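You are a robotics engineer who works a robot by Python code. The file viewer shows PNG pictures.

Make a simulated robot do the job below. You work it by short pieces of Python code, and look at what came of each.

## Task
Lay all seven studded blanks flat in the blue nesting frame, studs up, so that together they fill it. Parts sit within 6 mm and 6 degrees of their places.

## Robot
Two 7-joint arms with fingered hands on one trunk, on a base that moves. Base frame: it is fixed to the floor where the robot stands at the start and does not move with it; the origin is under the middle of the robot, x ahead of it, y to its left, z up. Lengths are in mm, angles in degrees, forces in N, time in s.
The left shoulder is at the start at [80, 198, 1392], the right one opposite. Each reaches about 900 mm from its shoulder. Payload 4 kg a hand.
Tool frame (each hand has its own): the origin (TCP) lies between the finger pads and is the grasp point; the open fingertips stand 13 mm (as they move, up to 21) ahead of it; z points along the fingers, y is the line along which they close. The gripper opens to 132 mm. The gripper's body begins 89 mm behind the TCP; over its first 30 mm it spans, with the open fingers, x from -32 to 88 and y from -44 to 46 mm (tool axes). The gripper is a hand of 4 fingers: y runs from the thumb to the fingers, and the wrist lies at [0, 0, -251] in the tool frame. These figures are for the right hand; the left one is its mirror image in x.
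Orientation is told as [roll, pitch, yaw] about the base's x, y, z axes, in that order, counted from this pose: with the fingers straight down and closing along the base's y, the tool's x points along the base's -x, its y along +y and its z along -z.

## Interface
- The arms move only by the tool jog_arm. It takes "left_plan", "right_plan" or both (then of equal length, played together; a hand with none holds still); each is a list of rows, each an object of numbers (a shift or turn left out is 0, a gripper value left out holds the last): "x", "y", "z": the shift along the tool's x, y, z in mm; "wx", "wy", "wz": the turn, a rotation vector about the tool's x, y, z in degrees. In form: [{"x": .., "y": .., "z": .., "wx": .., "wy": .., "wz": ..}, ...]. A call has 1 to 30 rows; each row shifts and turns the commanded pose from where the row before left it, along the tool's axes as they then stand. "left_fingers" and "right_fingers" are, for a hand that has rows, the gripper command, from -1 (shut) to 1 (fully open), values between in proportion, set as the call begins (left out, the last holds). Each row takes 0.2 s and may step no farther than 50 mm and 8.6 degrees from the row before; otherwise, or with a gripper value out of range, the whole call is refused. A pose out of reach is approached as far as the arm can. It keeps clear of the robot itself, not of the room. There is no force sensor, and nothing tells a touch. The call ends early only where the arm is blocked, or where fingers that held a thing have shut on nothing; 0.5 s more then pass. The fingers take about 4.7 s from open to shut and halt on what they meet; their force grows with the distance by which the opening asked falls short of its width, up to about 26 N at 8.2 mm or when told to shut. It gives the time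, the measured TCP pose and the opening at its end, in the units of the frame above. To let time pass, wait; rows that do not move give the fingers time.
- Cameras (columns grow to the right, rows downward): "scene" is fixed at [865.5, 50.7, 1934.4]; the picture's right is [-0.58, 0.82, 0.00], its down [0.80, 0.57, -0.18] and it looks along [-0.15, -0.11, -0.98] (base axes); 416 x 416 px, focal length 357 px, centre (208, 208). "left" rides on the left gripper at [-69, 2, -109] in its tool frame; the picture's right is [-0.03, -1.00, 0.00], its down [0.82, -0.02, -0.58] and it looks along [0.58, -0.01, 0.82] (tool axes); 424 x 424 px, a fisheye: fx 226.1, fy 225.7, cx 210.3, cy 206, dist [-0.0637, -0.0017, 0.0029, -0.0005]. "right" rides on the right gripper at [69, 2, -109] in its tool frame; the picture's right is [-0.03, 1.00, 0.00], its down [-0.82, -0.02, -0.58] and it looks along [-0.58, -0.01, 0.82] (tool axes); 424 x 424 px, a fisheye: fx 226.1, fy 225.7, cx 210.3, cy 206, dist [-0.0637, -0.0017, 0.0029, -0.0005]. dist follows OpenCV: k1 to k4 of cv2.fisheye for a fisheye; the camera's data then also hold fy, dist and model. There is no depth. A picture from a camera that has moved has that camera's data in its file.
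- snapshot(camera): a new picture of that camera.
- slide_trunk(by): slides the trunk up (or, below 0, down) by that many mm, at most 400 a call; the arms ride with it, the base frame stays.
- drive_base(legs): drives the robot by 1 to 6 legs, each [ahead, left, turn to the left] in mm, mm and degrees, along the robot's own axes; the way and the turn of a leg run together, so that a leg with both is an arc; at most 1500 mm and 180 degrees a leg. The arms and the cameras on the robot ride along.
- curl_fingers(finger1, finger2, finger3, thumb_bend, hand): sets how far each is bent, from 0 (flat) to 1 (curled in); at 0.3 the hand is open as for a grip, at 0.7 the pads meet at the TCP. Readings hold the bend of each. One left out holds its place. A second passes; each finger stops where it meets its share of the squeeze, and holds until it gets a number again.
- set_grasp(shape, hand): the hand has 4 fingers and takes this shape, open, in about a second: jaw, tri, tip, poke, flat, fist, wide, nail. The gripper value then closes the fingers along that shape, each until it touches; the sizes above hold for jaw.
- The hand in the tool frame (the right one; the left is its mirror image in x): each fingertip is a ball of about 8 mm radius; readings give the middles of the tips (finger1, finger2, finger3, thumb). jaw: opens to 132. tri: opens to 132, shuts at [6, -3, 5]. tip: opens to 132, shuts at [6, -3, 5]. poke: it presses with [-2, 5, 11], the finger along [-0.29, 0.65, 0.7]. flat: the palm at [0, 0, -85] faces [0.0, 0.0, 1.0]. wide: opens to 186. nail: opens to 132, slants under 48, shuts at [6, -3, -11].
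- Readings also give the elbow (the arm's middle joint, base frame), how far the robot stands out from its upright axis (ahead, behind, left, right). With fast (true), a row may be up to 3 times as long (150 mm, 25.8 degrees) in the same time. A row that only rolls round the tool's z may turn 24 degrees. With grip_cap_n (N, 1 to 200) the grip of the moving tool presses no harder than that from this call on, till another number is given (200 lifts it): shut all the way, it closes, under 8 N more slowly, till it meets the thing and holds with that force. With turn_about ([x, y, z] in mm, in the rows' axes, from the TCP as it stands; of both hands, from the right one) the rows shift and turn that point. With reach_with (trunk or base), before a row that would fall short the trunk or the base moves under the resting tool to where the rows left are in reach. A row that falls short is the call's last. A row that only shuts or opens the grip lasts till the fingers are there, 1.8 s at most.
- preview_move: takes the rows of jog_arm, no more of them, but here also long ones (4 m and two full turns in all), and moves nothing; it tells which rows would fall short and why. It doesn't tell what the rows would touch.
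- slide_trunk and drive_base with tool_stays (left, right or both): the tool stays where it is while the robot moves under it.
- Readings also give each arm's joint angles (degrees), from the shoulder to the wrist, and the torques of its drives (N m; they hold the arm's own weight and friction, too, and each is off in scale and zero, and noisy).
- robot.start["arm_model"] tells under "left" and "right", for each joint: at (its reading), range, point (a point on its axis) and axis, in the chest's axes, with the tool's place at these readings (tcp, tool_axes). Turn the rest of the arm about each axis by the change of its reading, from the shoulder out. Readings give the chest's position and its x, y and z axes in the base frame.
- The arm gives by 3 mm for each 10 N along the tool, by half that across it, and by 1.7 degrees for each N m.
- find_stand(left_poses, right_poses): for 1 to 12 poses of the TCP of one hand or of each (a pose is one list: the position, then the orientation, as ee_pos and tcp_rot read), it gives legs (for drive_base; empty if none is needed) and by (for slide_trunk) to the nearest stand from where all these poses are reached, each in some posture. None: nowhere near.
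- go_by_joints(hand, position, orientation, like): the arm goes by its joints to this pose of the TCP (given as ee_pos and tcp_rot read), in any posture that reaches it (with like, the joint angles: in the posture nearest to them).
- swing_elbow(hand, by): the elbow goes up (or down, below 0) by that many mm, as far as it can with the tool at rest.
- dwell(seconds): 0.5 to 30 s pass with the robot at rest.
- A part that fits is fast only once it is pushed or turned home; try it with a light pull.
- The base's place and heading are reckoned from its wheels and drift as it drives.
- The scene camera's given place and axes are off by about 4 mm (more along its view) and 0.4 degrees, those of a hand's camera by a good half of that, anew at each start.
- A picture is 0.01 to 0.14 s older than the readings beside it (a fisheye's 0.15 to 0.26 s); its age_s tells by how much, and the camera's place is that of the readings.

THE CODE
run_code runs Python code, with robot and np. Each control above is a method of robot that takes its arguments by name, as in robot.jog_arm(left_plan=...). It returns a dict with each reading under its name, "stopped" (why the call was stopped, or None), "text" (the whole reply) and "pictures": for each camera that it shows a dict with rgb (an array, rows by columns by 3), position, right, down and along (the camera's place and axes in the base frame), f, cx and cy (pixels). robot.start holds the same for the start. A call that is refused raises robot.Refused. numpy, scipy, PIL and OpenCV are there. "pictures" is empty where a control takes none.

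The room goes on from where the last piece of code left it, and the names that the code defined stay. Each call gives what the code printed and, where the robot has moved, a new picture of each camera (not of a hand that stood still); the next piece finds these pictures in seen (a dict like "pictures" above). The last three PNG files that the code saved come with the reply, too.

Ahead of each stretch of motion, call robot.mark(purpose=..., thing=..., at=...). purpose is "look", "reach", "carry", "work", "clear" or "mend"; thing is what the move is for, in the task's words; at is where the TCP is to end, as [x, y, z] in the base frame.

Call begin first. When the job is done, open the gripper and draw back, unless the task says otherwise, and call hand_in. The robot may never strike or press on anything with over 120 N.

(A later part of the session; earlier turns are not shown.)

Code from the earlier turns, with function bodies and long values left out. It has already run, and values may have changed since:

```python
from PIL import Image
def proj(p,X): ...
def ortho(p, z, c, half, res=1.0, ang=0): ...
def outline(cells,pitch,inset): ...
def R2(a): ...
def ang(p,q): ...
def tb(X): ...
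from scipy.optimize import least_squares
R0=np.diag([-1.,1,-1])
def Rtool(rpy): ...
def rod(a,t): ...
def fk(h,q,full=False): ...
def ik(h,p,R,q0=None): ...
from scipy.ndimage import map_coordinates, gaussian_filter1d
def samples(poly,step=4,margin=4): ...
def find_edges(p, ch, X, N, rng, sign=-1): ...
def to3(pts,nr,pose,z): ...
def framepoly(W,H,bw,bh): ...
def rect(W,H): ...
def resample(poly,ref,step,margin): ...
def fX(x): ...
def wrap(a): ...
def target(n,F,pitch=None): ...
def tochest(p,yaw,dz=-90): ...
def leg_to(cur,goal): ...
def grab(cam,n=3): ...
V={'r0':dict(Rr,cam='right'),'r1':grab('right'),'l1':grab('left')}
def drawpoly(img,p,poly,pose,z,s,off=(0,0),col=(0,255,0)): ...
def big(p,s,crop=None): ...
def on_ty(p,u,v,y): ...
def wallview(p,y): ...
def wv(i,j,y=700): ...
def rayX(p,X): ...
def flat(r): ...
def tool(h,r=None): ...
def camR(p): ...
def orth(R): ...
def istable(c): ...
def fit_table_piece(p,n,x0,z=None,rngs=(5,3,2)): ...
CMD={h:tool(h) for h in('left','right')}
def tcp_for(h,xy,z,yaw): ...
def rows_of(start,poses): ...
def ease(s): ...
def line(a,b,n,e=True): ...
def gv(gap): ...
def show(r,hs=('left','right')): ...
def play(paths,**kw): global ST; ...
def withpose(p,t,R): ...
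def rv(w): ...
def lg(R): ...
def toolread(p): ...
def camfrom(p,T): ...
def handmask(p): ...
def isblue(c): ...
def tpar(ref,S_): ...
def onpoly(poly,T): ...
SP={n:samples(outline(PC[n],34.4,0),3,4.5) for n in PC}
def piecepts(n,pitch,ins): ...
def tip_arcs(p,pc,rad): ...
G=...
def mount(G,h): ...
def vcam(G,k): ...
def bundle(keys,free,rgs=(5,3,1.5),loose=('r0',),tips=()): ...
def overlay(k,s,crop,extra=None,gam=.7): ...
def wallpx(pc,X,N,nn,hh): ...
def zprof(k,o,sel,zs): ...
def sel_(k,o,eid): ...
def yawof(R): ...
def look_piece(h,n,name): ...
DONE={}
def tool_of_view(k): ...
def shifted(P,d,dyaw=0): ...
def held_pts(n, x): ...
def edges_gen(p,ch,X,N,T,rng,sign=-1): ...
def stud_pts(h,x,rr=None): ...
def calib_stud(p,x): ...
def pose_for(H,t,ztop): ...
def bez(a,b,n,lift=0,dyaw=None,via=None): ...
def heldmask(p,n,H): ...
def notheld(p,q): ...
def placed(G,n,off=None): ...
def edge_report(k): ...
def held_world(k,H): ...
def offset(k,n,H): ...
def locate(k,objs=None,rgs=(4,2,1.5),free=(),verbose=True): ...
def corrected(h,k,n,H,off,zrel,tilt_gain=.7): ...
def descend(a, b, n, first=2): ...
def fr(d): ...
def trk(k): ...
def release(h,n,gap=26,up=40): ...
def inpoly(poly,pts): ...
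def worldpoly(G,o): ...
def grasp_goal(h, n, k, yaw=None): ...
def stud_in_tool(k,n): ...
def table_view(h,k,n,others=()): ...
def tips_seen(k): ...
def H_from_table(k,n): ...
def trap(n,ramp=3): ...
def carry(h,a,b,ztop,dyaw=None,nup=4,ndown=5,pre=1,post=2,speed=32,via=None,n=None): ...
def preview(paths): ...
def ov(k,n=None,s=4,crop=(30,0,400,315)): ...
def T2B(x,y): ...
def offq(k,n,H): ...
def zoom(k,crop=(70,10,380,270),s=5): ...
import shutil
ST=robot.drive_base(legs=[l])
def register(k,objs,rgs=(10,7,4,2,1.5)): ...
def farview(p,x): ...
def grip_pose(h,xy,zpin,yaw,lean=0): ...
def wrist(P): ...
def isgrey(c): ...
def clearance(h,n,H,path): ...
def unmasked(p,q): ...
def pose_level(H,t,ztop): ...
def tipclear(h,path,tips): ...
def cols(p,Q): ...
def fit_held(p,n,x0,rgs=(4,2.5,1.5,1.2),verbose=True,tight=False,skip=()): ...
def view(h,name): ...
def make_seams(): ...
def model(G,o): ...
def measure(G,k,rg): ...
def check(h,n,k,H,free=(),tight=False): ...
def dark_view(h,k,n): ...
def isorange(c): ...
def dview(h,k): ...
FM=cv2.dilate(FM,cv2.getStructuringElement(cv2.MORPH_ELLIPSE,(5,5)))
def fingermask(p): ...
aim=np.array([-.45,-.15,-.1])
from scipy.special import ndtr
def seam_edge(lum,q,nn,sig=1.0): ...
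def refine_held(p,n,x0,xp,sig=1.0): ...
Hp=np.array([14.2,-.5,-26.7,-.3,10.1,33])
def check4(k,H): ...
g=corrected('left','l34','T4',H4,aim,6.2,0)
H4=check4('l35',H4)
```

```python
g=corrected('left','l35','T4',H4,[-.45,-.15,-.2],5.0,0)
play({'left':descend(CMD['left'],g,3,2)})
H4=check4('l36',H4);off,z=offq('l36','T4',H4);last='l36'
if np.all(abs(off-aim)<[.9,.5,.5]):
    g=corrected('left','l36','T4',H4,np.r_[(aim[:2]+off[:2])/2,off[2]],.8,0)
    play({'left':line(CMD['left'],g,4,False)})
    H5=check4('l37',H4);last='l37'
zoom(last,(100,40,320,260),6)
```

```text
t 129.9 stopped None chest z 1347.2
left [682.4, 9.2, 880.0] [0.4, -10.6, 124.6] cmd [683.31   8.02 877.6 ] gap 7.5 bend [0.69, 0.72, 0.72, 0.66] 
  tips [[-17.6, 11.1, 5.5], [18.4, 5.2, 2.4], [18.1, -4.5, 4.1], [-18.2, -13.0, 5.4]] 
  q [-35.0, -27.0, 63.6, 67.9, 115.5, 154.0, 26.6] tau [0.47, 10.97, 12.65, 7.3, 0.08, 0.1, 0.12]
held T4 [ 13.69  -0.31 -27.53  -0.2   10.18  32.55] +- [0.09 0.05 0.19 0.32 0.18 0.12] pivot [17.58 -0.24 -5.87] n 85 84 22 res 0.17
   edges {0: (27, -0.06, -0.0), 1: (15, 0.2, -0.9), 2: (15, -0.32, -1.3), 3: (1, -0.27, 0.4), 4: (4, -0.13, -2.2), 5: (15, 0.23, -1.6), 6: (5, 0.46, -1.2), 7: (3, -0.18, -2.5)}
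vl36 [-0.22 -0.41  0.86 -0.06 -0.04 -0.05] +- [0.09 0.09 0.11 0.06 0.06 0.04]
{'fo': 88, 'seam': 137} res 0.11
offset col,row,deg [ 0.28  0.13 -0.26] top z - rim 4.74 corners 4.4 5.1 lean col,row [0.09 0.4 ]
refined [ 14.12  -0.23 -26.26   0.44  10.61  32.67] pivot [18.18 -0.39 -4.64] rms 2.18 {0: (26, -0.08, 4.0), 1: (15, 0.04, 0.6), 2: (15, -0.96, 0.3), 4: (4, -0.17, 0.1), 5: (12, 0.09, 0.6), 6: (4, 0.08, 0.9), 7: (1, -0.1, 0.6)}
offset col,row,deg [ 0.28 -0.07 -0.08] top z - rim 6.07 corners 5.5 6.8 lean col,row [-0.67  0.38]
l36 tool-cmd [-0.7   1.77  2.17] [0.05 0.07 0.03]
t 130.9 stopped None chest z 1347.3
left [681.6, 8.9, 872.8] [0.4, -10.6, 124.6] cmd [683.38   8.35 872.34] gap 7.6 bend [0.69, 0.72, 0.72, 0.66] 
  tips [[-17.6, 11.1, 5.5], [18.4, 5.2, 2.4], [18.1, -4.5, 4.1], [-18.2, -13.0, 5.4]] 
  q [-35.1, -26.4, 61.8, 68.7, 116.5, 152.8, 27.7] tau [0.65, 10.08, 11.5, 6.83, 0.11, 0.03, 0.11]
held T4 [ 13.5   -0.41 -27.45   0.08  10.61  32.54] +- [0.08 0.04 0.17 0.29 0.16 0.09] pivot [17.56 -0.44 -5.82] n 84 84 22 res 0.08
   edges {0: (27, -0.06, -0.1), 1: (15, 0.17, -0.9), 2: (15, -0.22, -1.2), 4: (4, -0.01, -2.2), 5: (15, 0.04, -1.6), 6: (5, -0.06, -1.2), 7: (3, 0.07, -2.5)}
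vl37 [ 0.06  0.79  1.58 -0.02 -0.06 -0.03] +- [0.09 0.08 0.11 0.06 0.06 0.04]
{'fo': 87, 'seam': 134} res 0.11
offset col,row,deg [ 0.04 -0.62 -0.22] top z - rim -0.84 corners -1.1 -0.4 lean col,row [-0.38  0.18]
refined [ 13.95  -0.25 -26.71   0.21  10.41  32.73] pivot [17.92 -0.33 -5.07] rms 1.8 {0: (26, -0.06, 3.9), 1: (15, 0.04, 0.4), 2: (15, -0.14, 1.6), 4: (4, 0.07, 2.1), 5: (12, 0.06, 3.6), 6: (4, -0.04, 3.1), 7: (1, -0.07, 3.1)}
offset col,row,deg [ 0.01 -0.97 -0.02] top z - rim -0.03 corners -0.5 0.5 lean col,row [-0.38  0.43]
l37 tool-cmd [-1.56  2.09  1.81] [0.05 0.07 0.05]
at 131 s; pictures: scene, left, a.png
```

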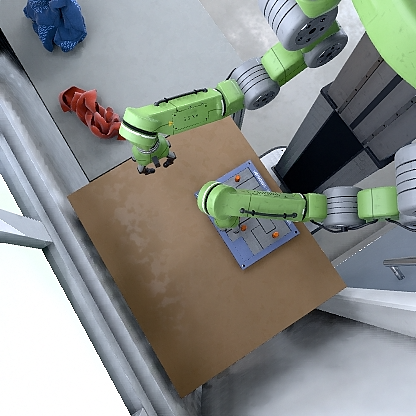

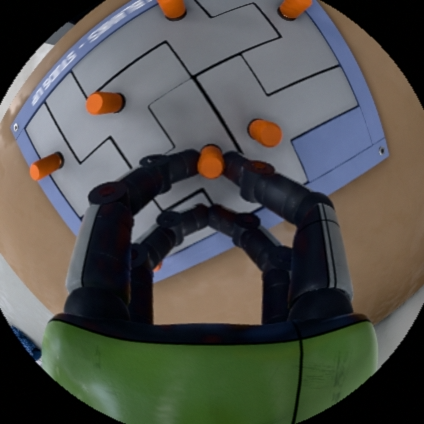

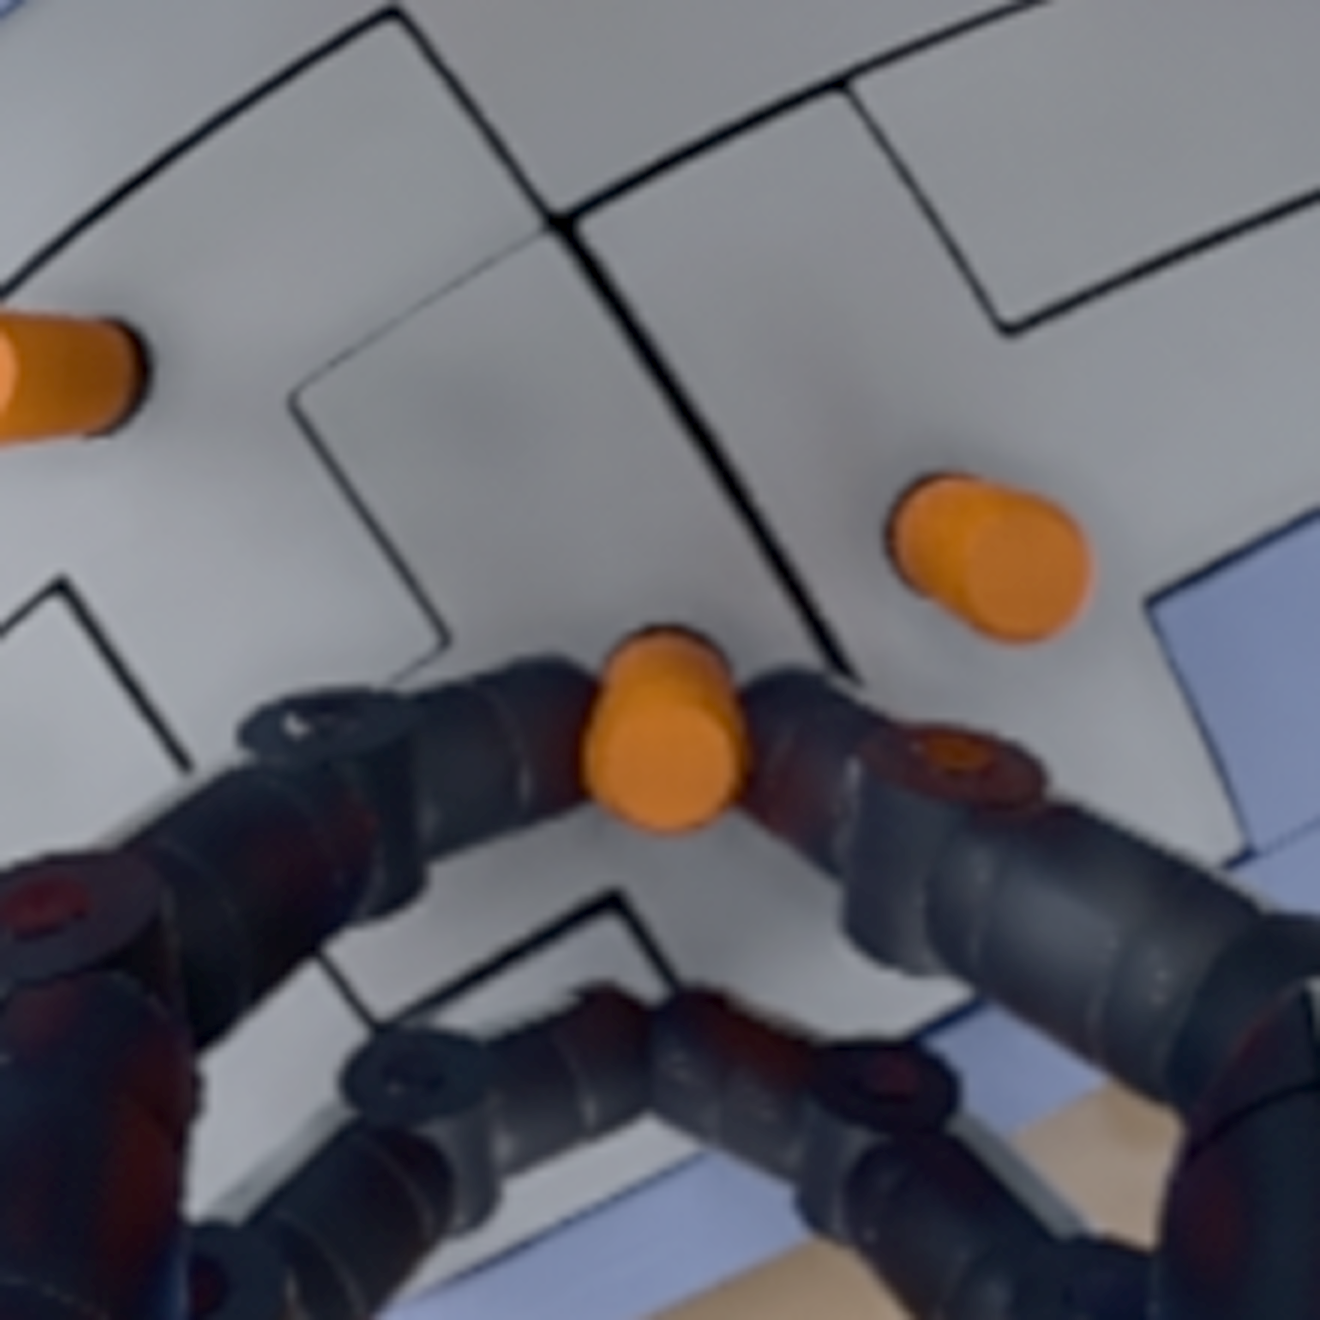

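```python
release('left','T4',gap=25,up=42);DONE['T4']=1;G['@T4']=np.array([0,-.9,-.1]);make_seams()
view('left','l38');locate('l38',['fi','fo','seam']+['@'+m for m in DONE]);ov('l38');shutil.copy('a.png','b.png');zoom('l38',(30,0,380,290),4)
```

```text
t 133.8 stopped None chest z 1347.2
left [682.0, 8.6, 915.8] [0.4, -10.6, 124.6] cmd [683.38   8.35 914.34] gap 26.6 bend [0.62, 0.63, 0.63, 0.62] 
  tips [[-18.2, 21.4, 4.6], [17.2, 20.7, 5.9], [17.9, -19.3, 5.0], [-17.9, -20.3, 5.0]] 
  q [-35.0, -31.4, 75.7, 62.6, 109.3, 161.0, 20.3] tau [1.03, 9.84, 12.55, 6.59, -0.07, 0.17, 0.07]
vl38 [-0.28  0.92 -0.28 -0.12 -0.1   0.03] +- [0.12 0.11 0.14 0.07 0.07 0.04]
{'fo': 102, 'seam': 206} res 0.14
at 134 s; pictures: scene, left, b.png, a.png
```

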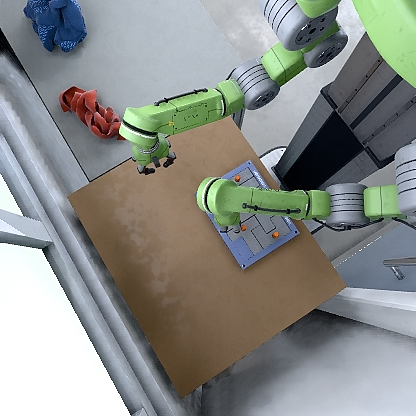

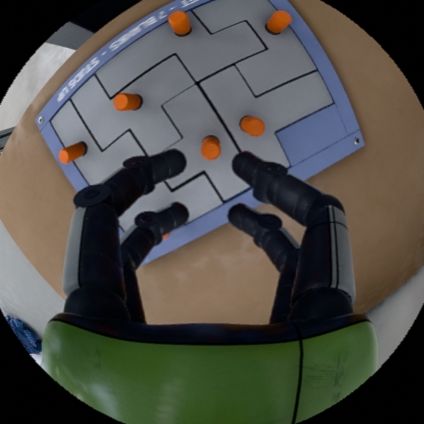

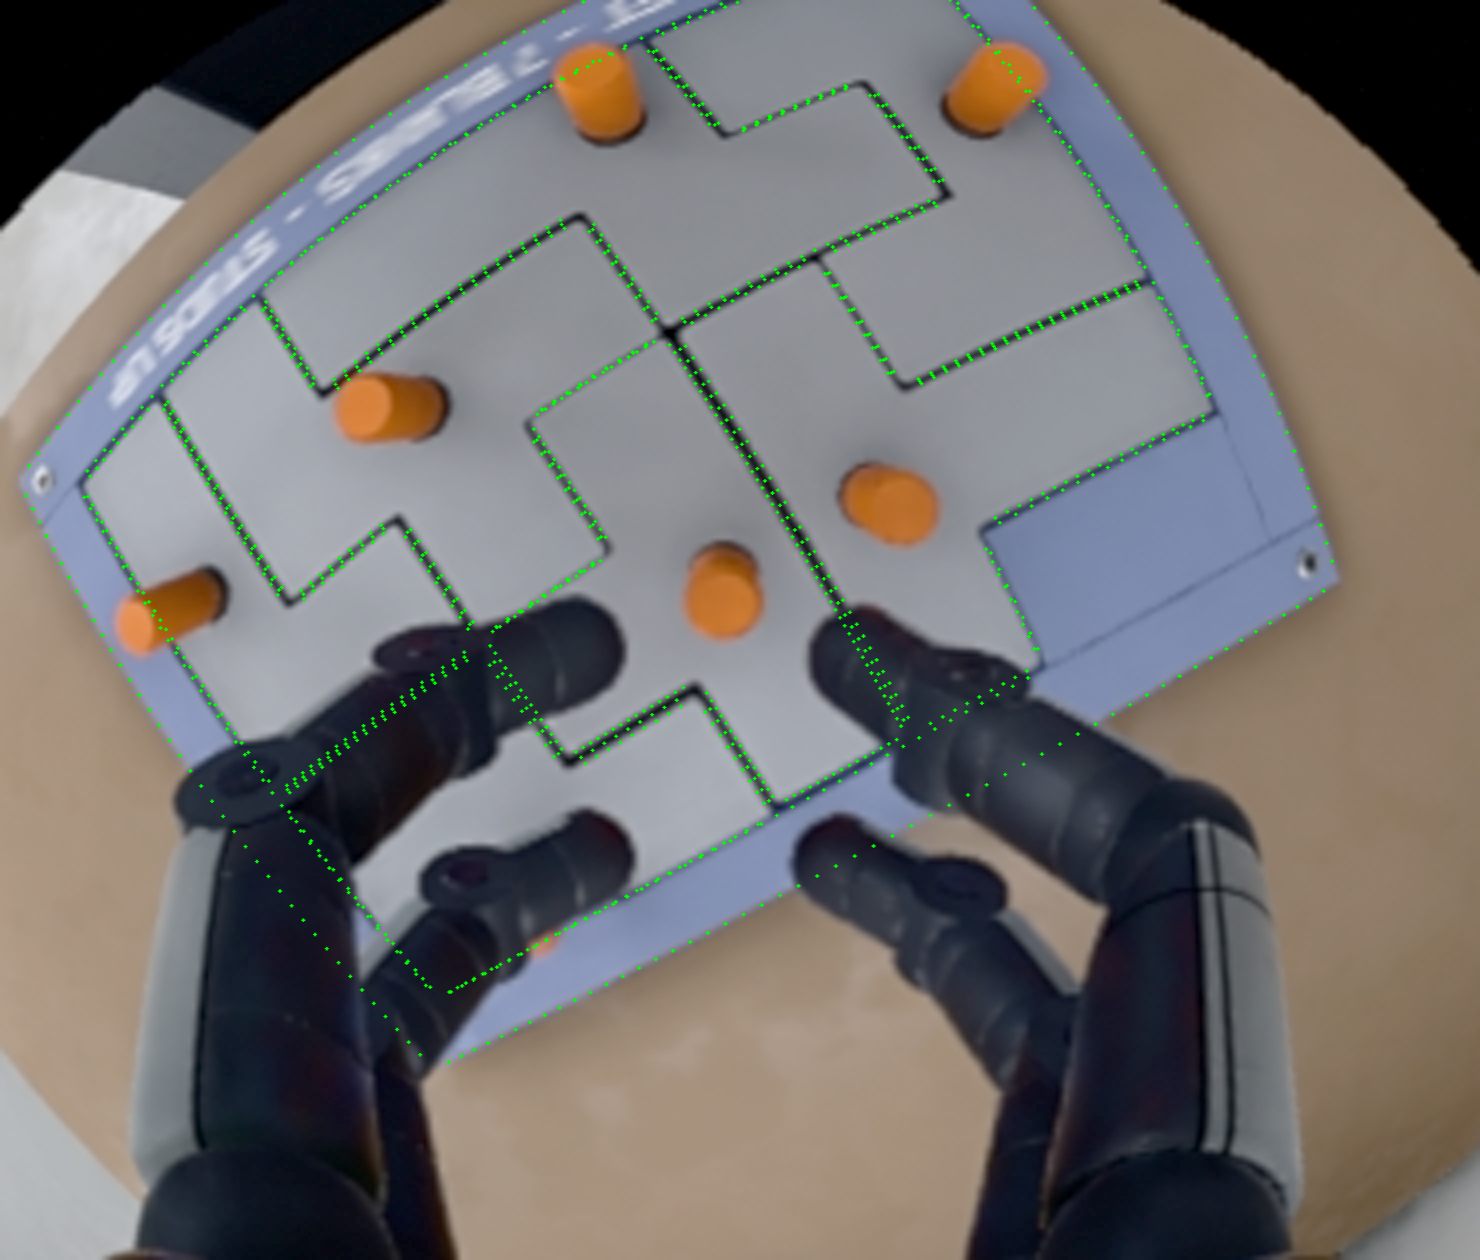

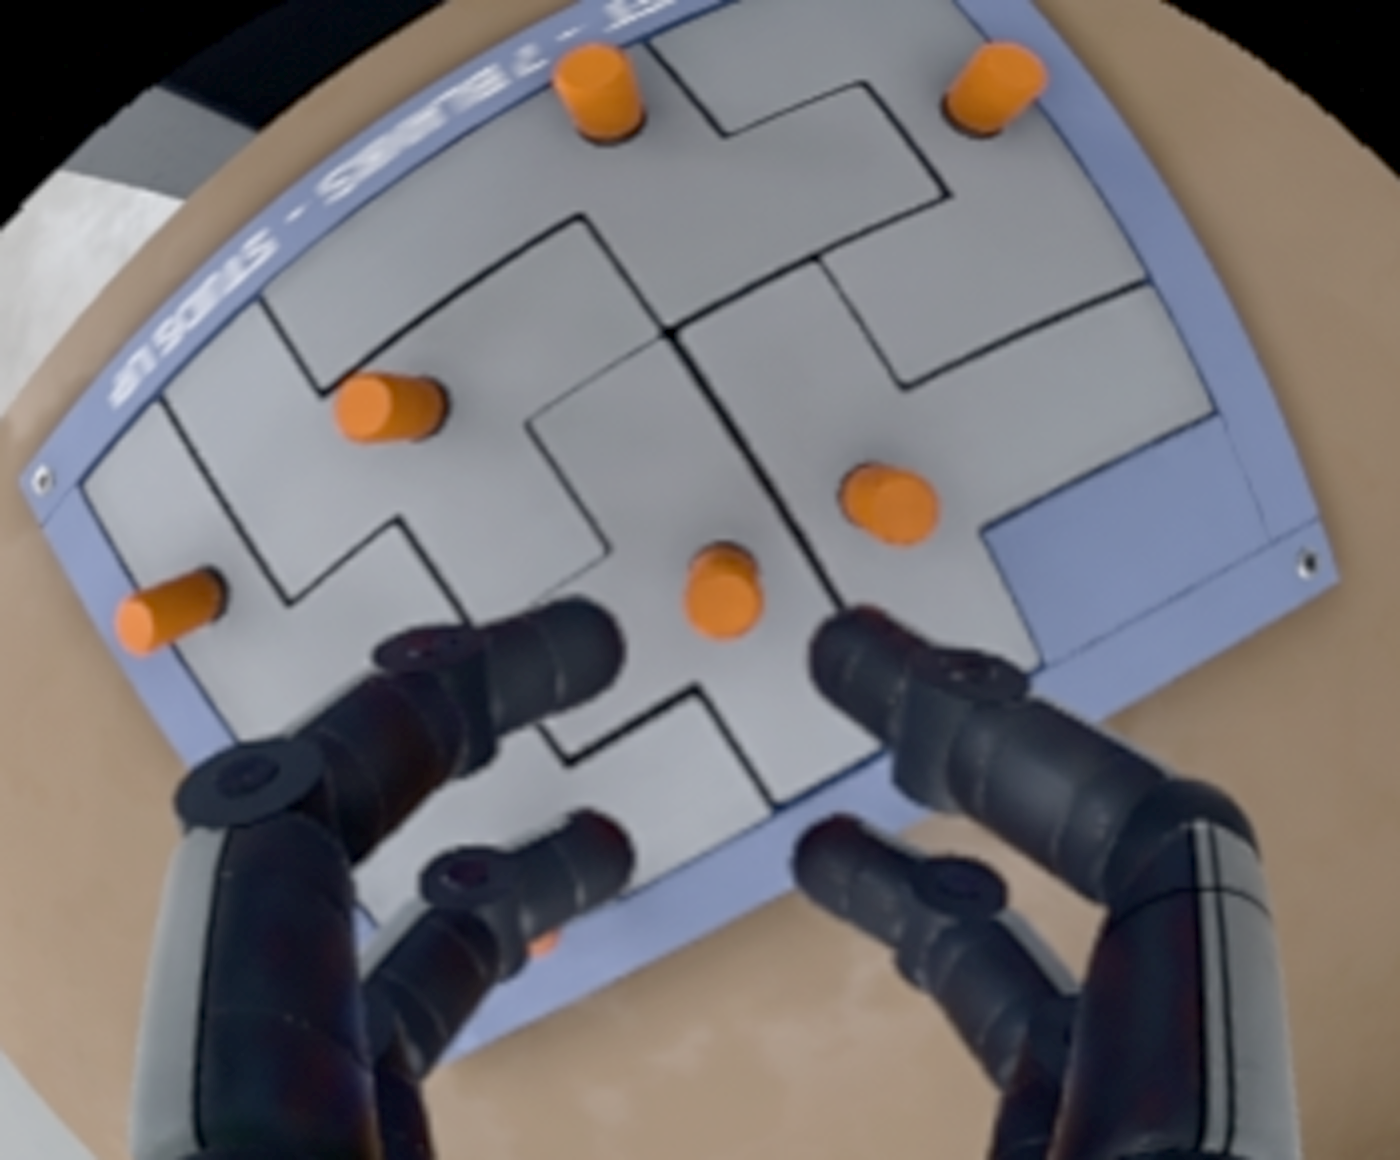

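```python
gL=(np.r_[T2B(740,470),965],Rtool([0,0,124]))
pathL=carry('left',CMD['left'],gL,965,0,pre=0,post=0,nup=12,n=14)
tipclear('left',pathL,ST['left_fingertips']);r=preview({'left':pathL})
assert 'every row is in reach' in r['text']
robot.mark(purpose='clear',thing='blue nesting frame',at=gL[0].tolist())
play({'left':pathL,'right':[CMD['right']]*len(pathL)},left_fingers=1,right_fingers=1)
p=grab('scene',6);V['s1']=p;G['vs1']=G['vs0'].copy();pc=vcam(G,'s1')
o1,tw,ti=ortho(pc,G['zf'][0]-1,G['frame'][:2],(170,130),.3,G['frame'][2]+90);Image.fromarray(o1).save('o.png')
print({m:G['@'+m] for m in DONE})
```

```text
fingers clear of studs [25, 26, 31, 36, 45, 59, 76, 94, 111, 127, 143, 156, 164, 168]
preview: every row is in reach
left fingertips at the last pose, as now bent (base frame): [[835.0, 158.0, 960.0], [856.0, 129.0, 960.0], [890.0, 152.0, 960.0], [869.0, 181.0, 960.0]]
t 137.0 stopped None chest z 1350.3
left [862.7, 155.0, 964.8] [0.2, -0.1, 124.1] cmd [863.   154.05 965.  ] gap 132.1 bend [0.3, 0.3, 0.3, 0.3] 
  tips [[-18.1, 74.5, 4.8], [18.6, 74.4, 4.7], [17.9, -74.2, 4.7], [-18.9, -74.2, 5.7]] 
  q [3.5, -30.3, 83.0, 59.9, 120.0, 148.0, -7.6] tau [0.35, 9.94, 12.78, 6.84, 0.04, 0.0, 0.13]
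right [684.2, -257.9, 933.0] [0.3, 0.4, 59.5] cmd [ 682.99 -258.5   935.  ] gap 131.5 bend [0.3, 0.29, 0.29, 0.3] 
  tips [[18.0, 74.5, 6.0], [-18.6, 75.6, 5.0], [-18.1, -75.0, 5.0], [18.3, -74.3, 4.6]] 
  q [5.3, -32.8, 79.6, 62.2, 125.5, 140.4, -51.1] tau [-0.47, 8.67, 11.39, 6.68, -0.07, -0.02, -0.07]
{'F': array([ 0.05, -0.05, -0.1 ]), 'P': array([1.23, 1.09, 0.05]), 'L': array([0.7 , 0.6 , 0.05]), 'U': array([-0.89, -0.24,  0.26]), 'N': array([-0.4 , -0.85, -0.25]), 'T5': array([-1.1 , -0.3 , -0.25]), 'T4': array([ 0. , -0.9, -0.1])}
at 137 s; pictures: scene, right, left, o.png
```

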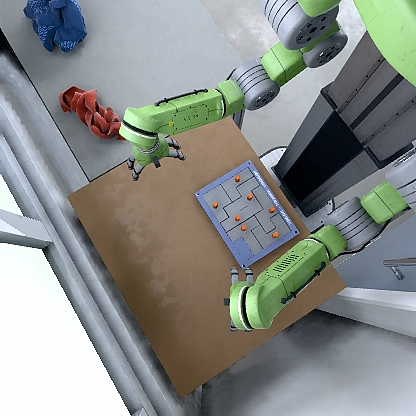

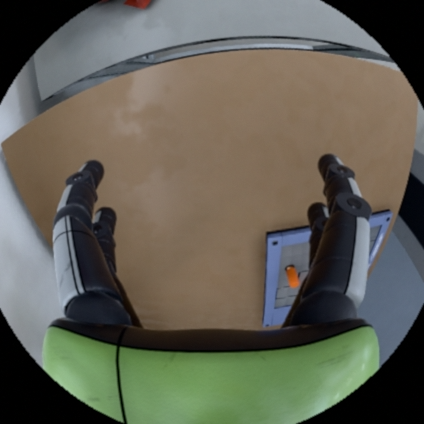

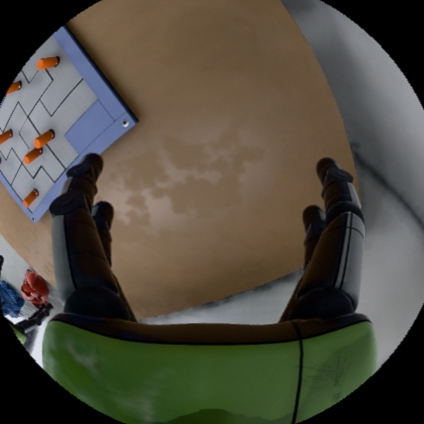

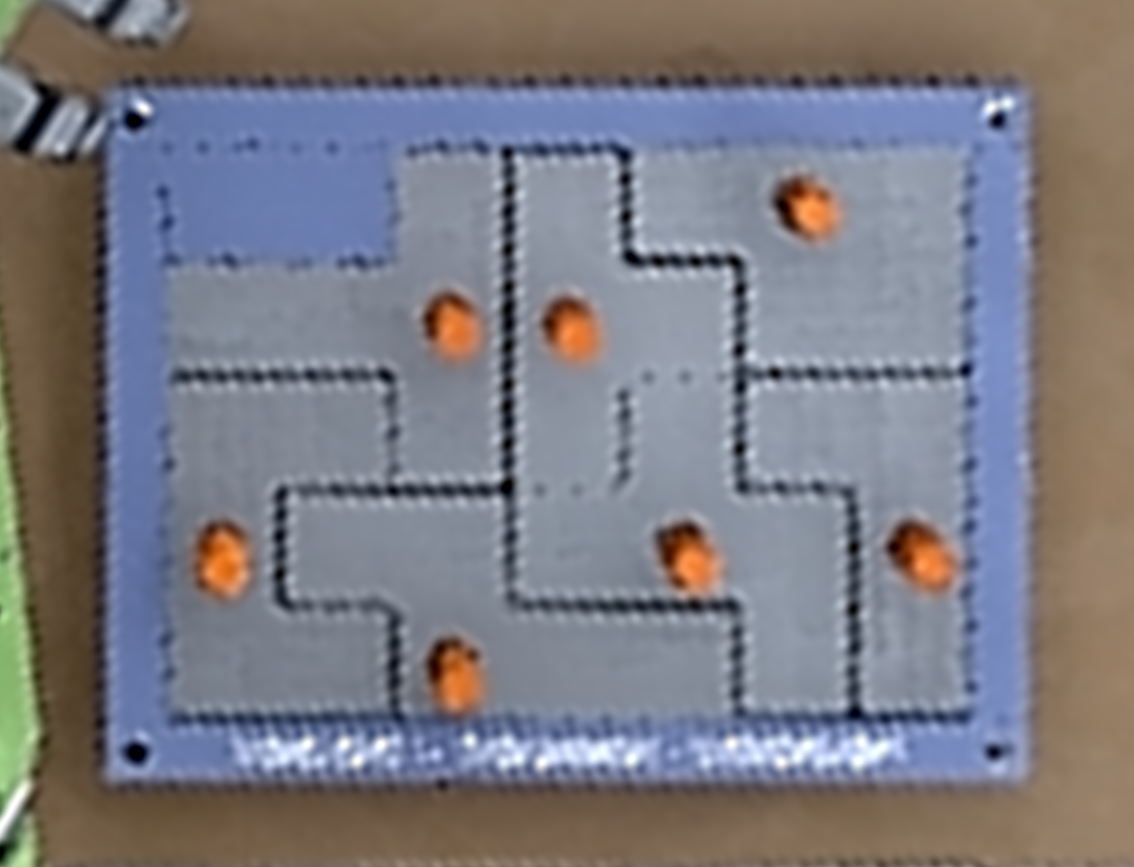

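Request:
hand_in()

```text
Handed in.
```

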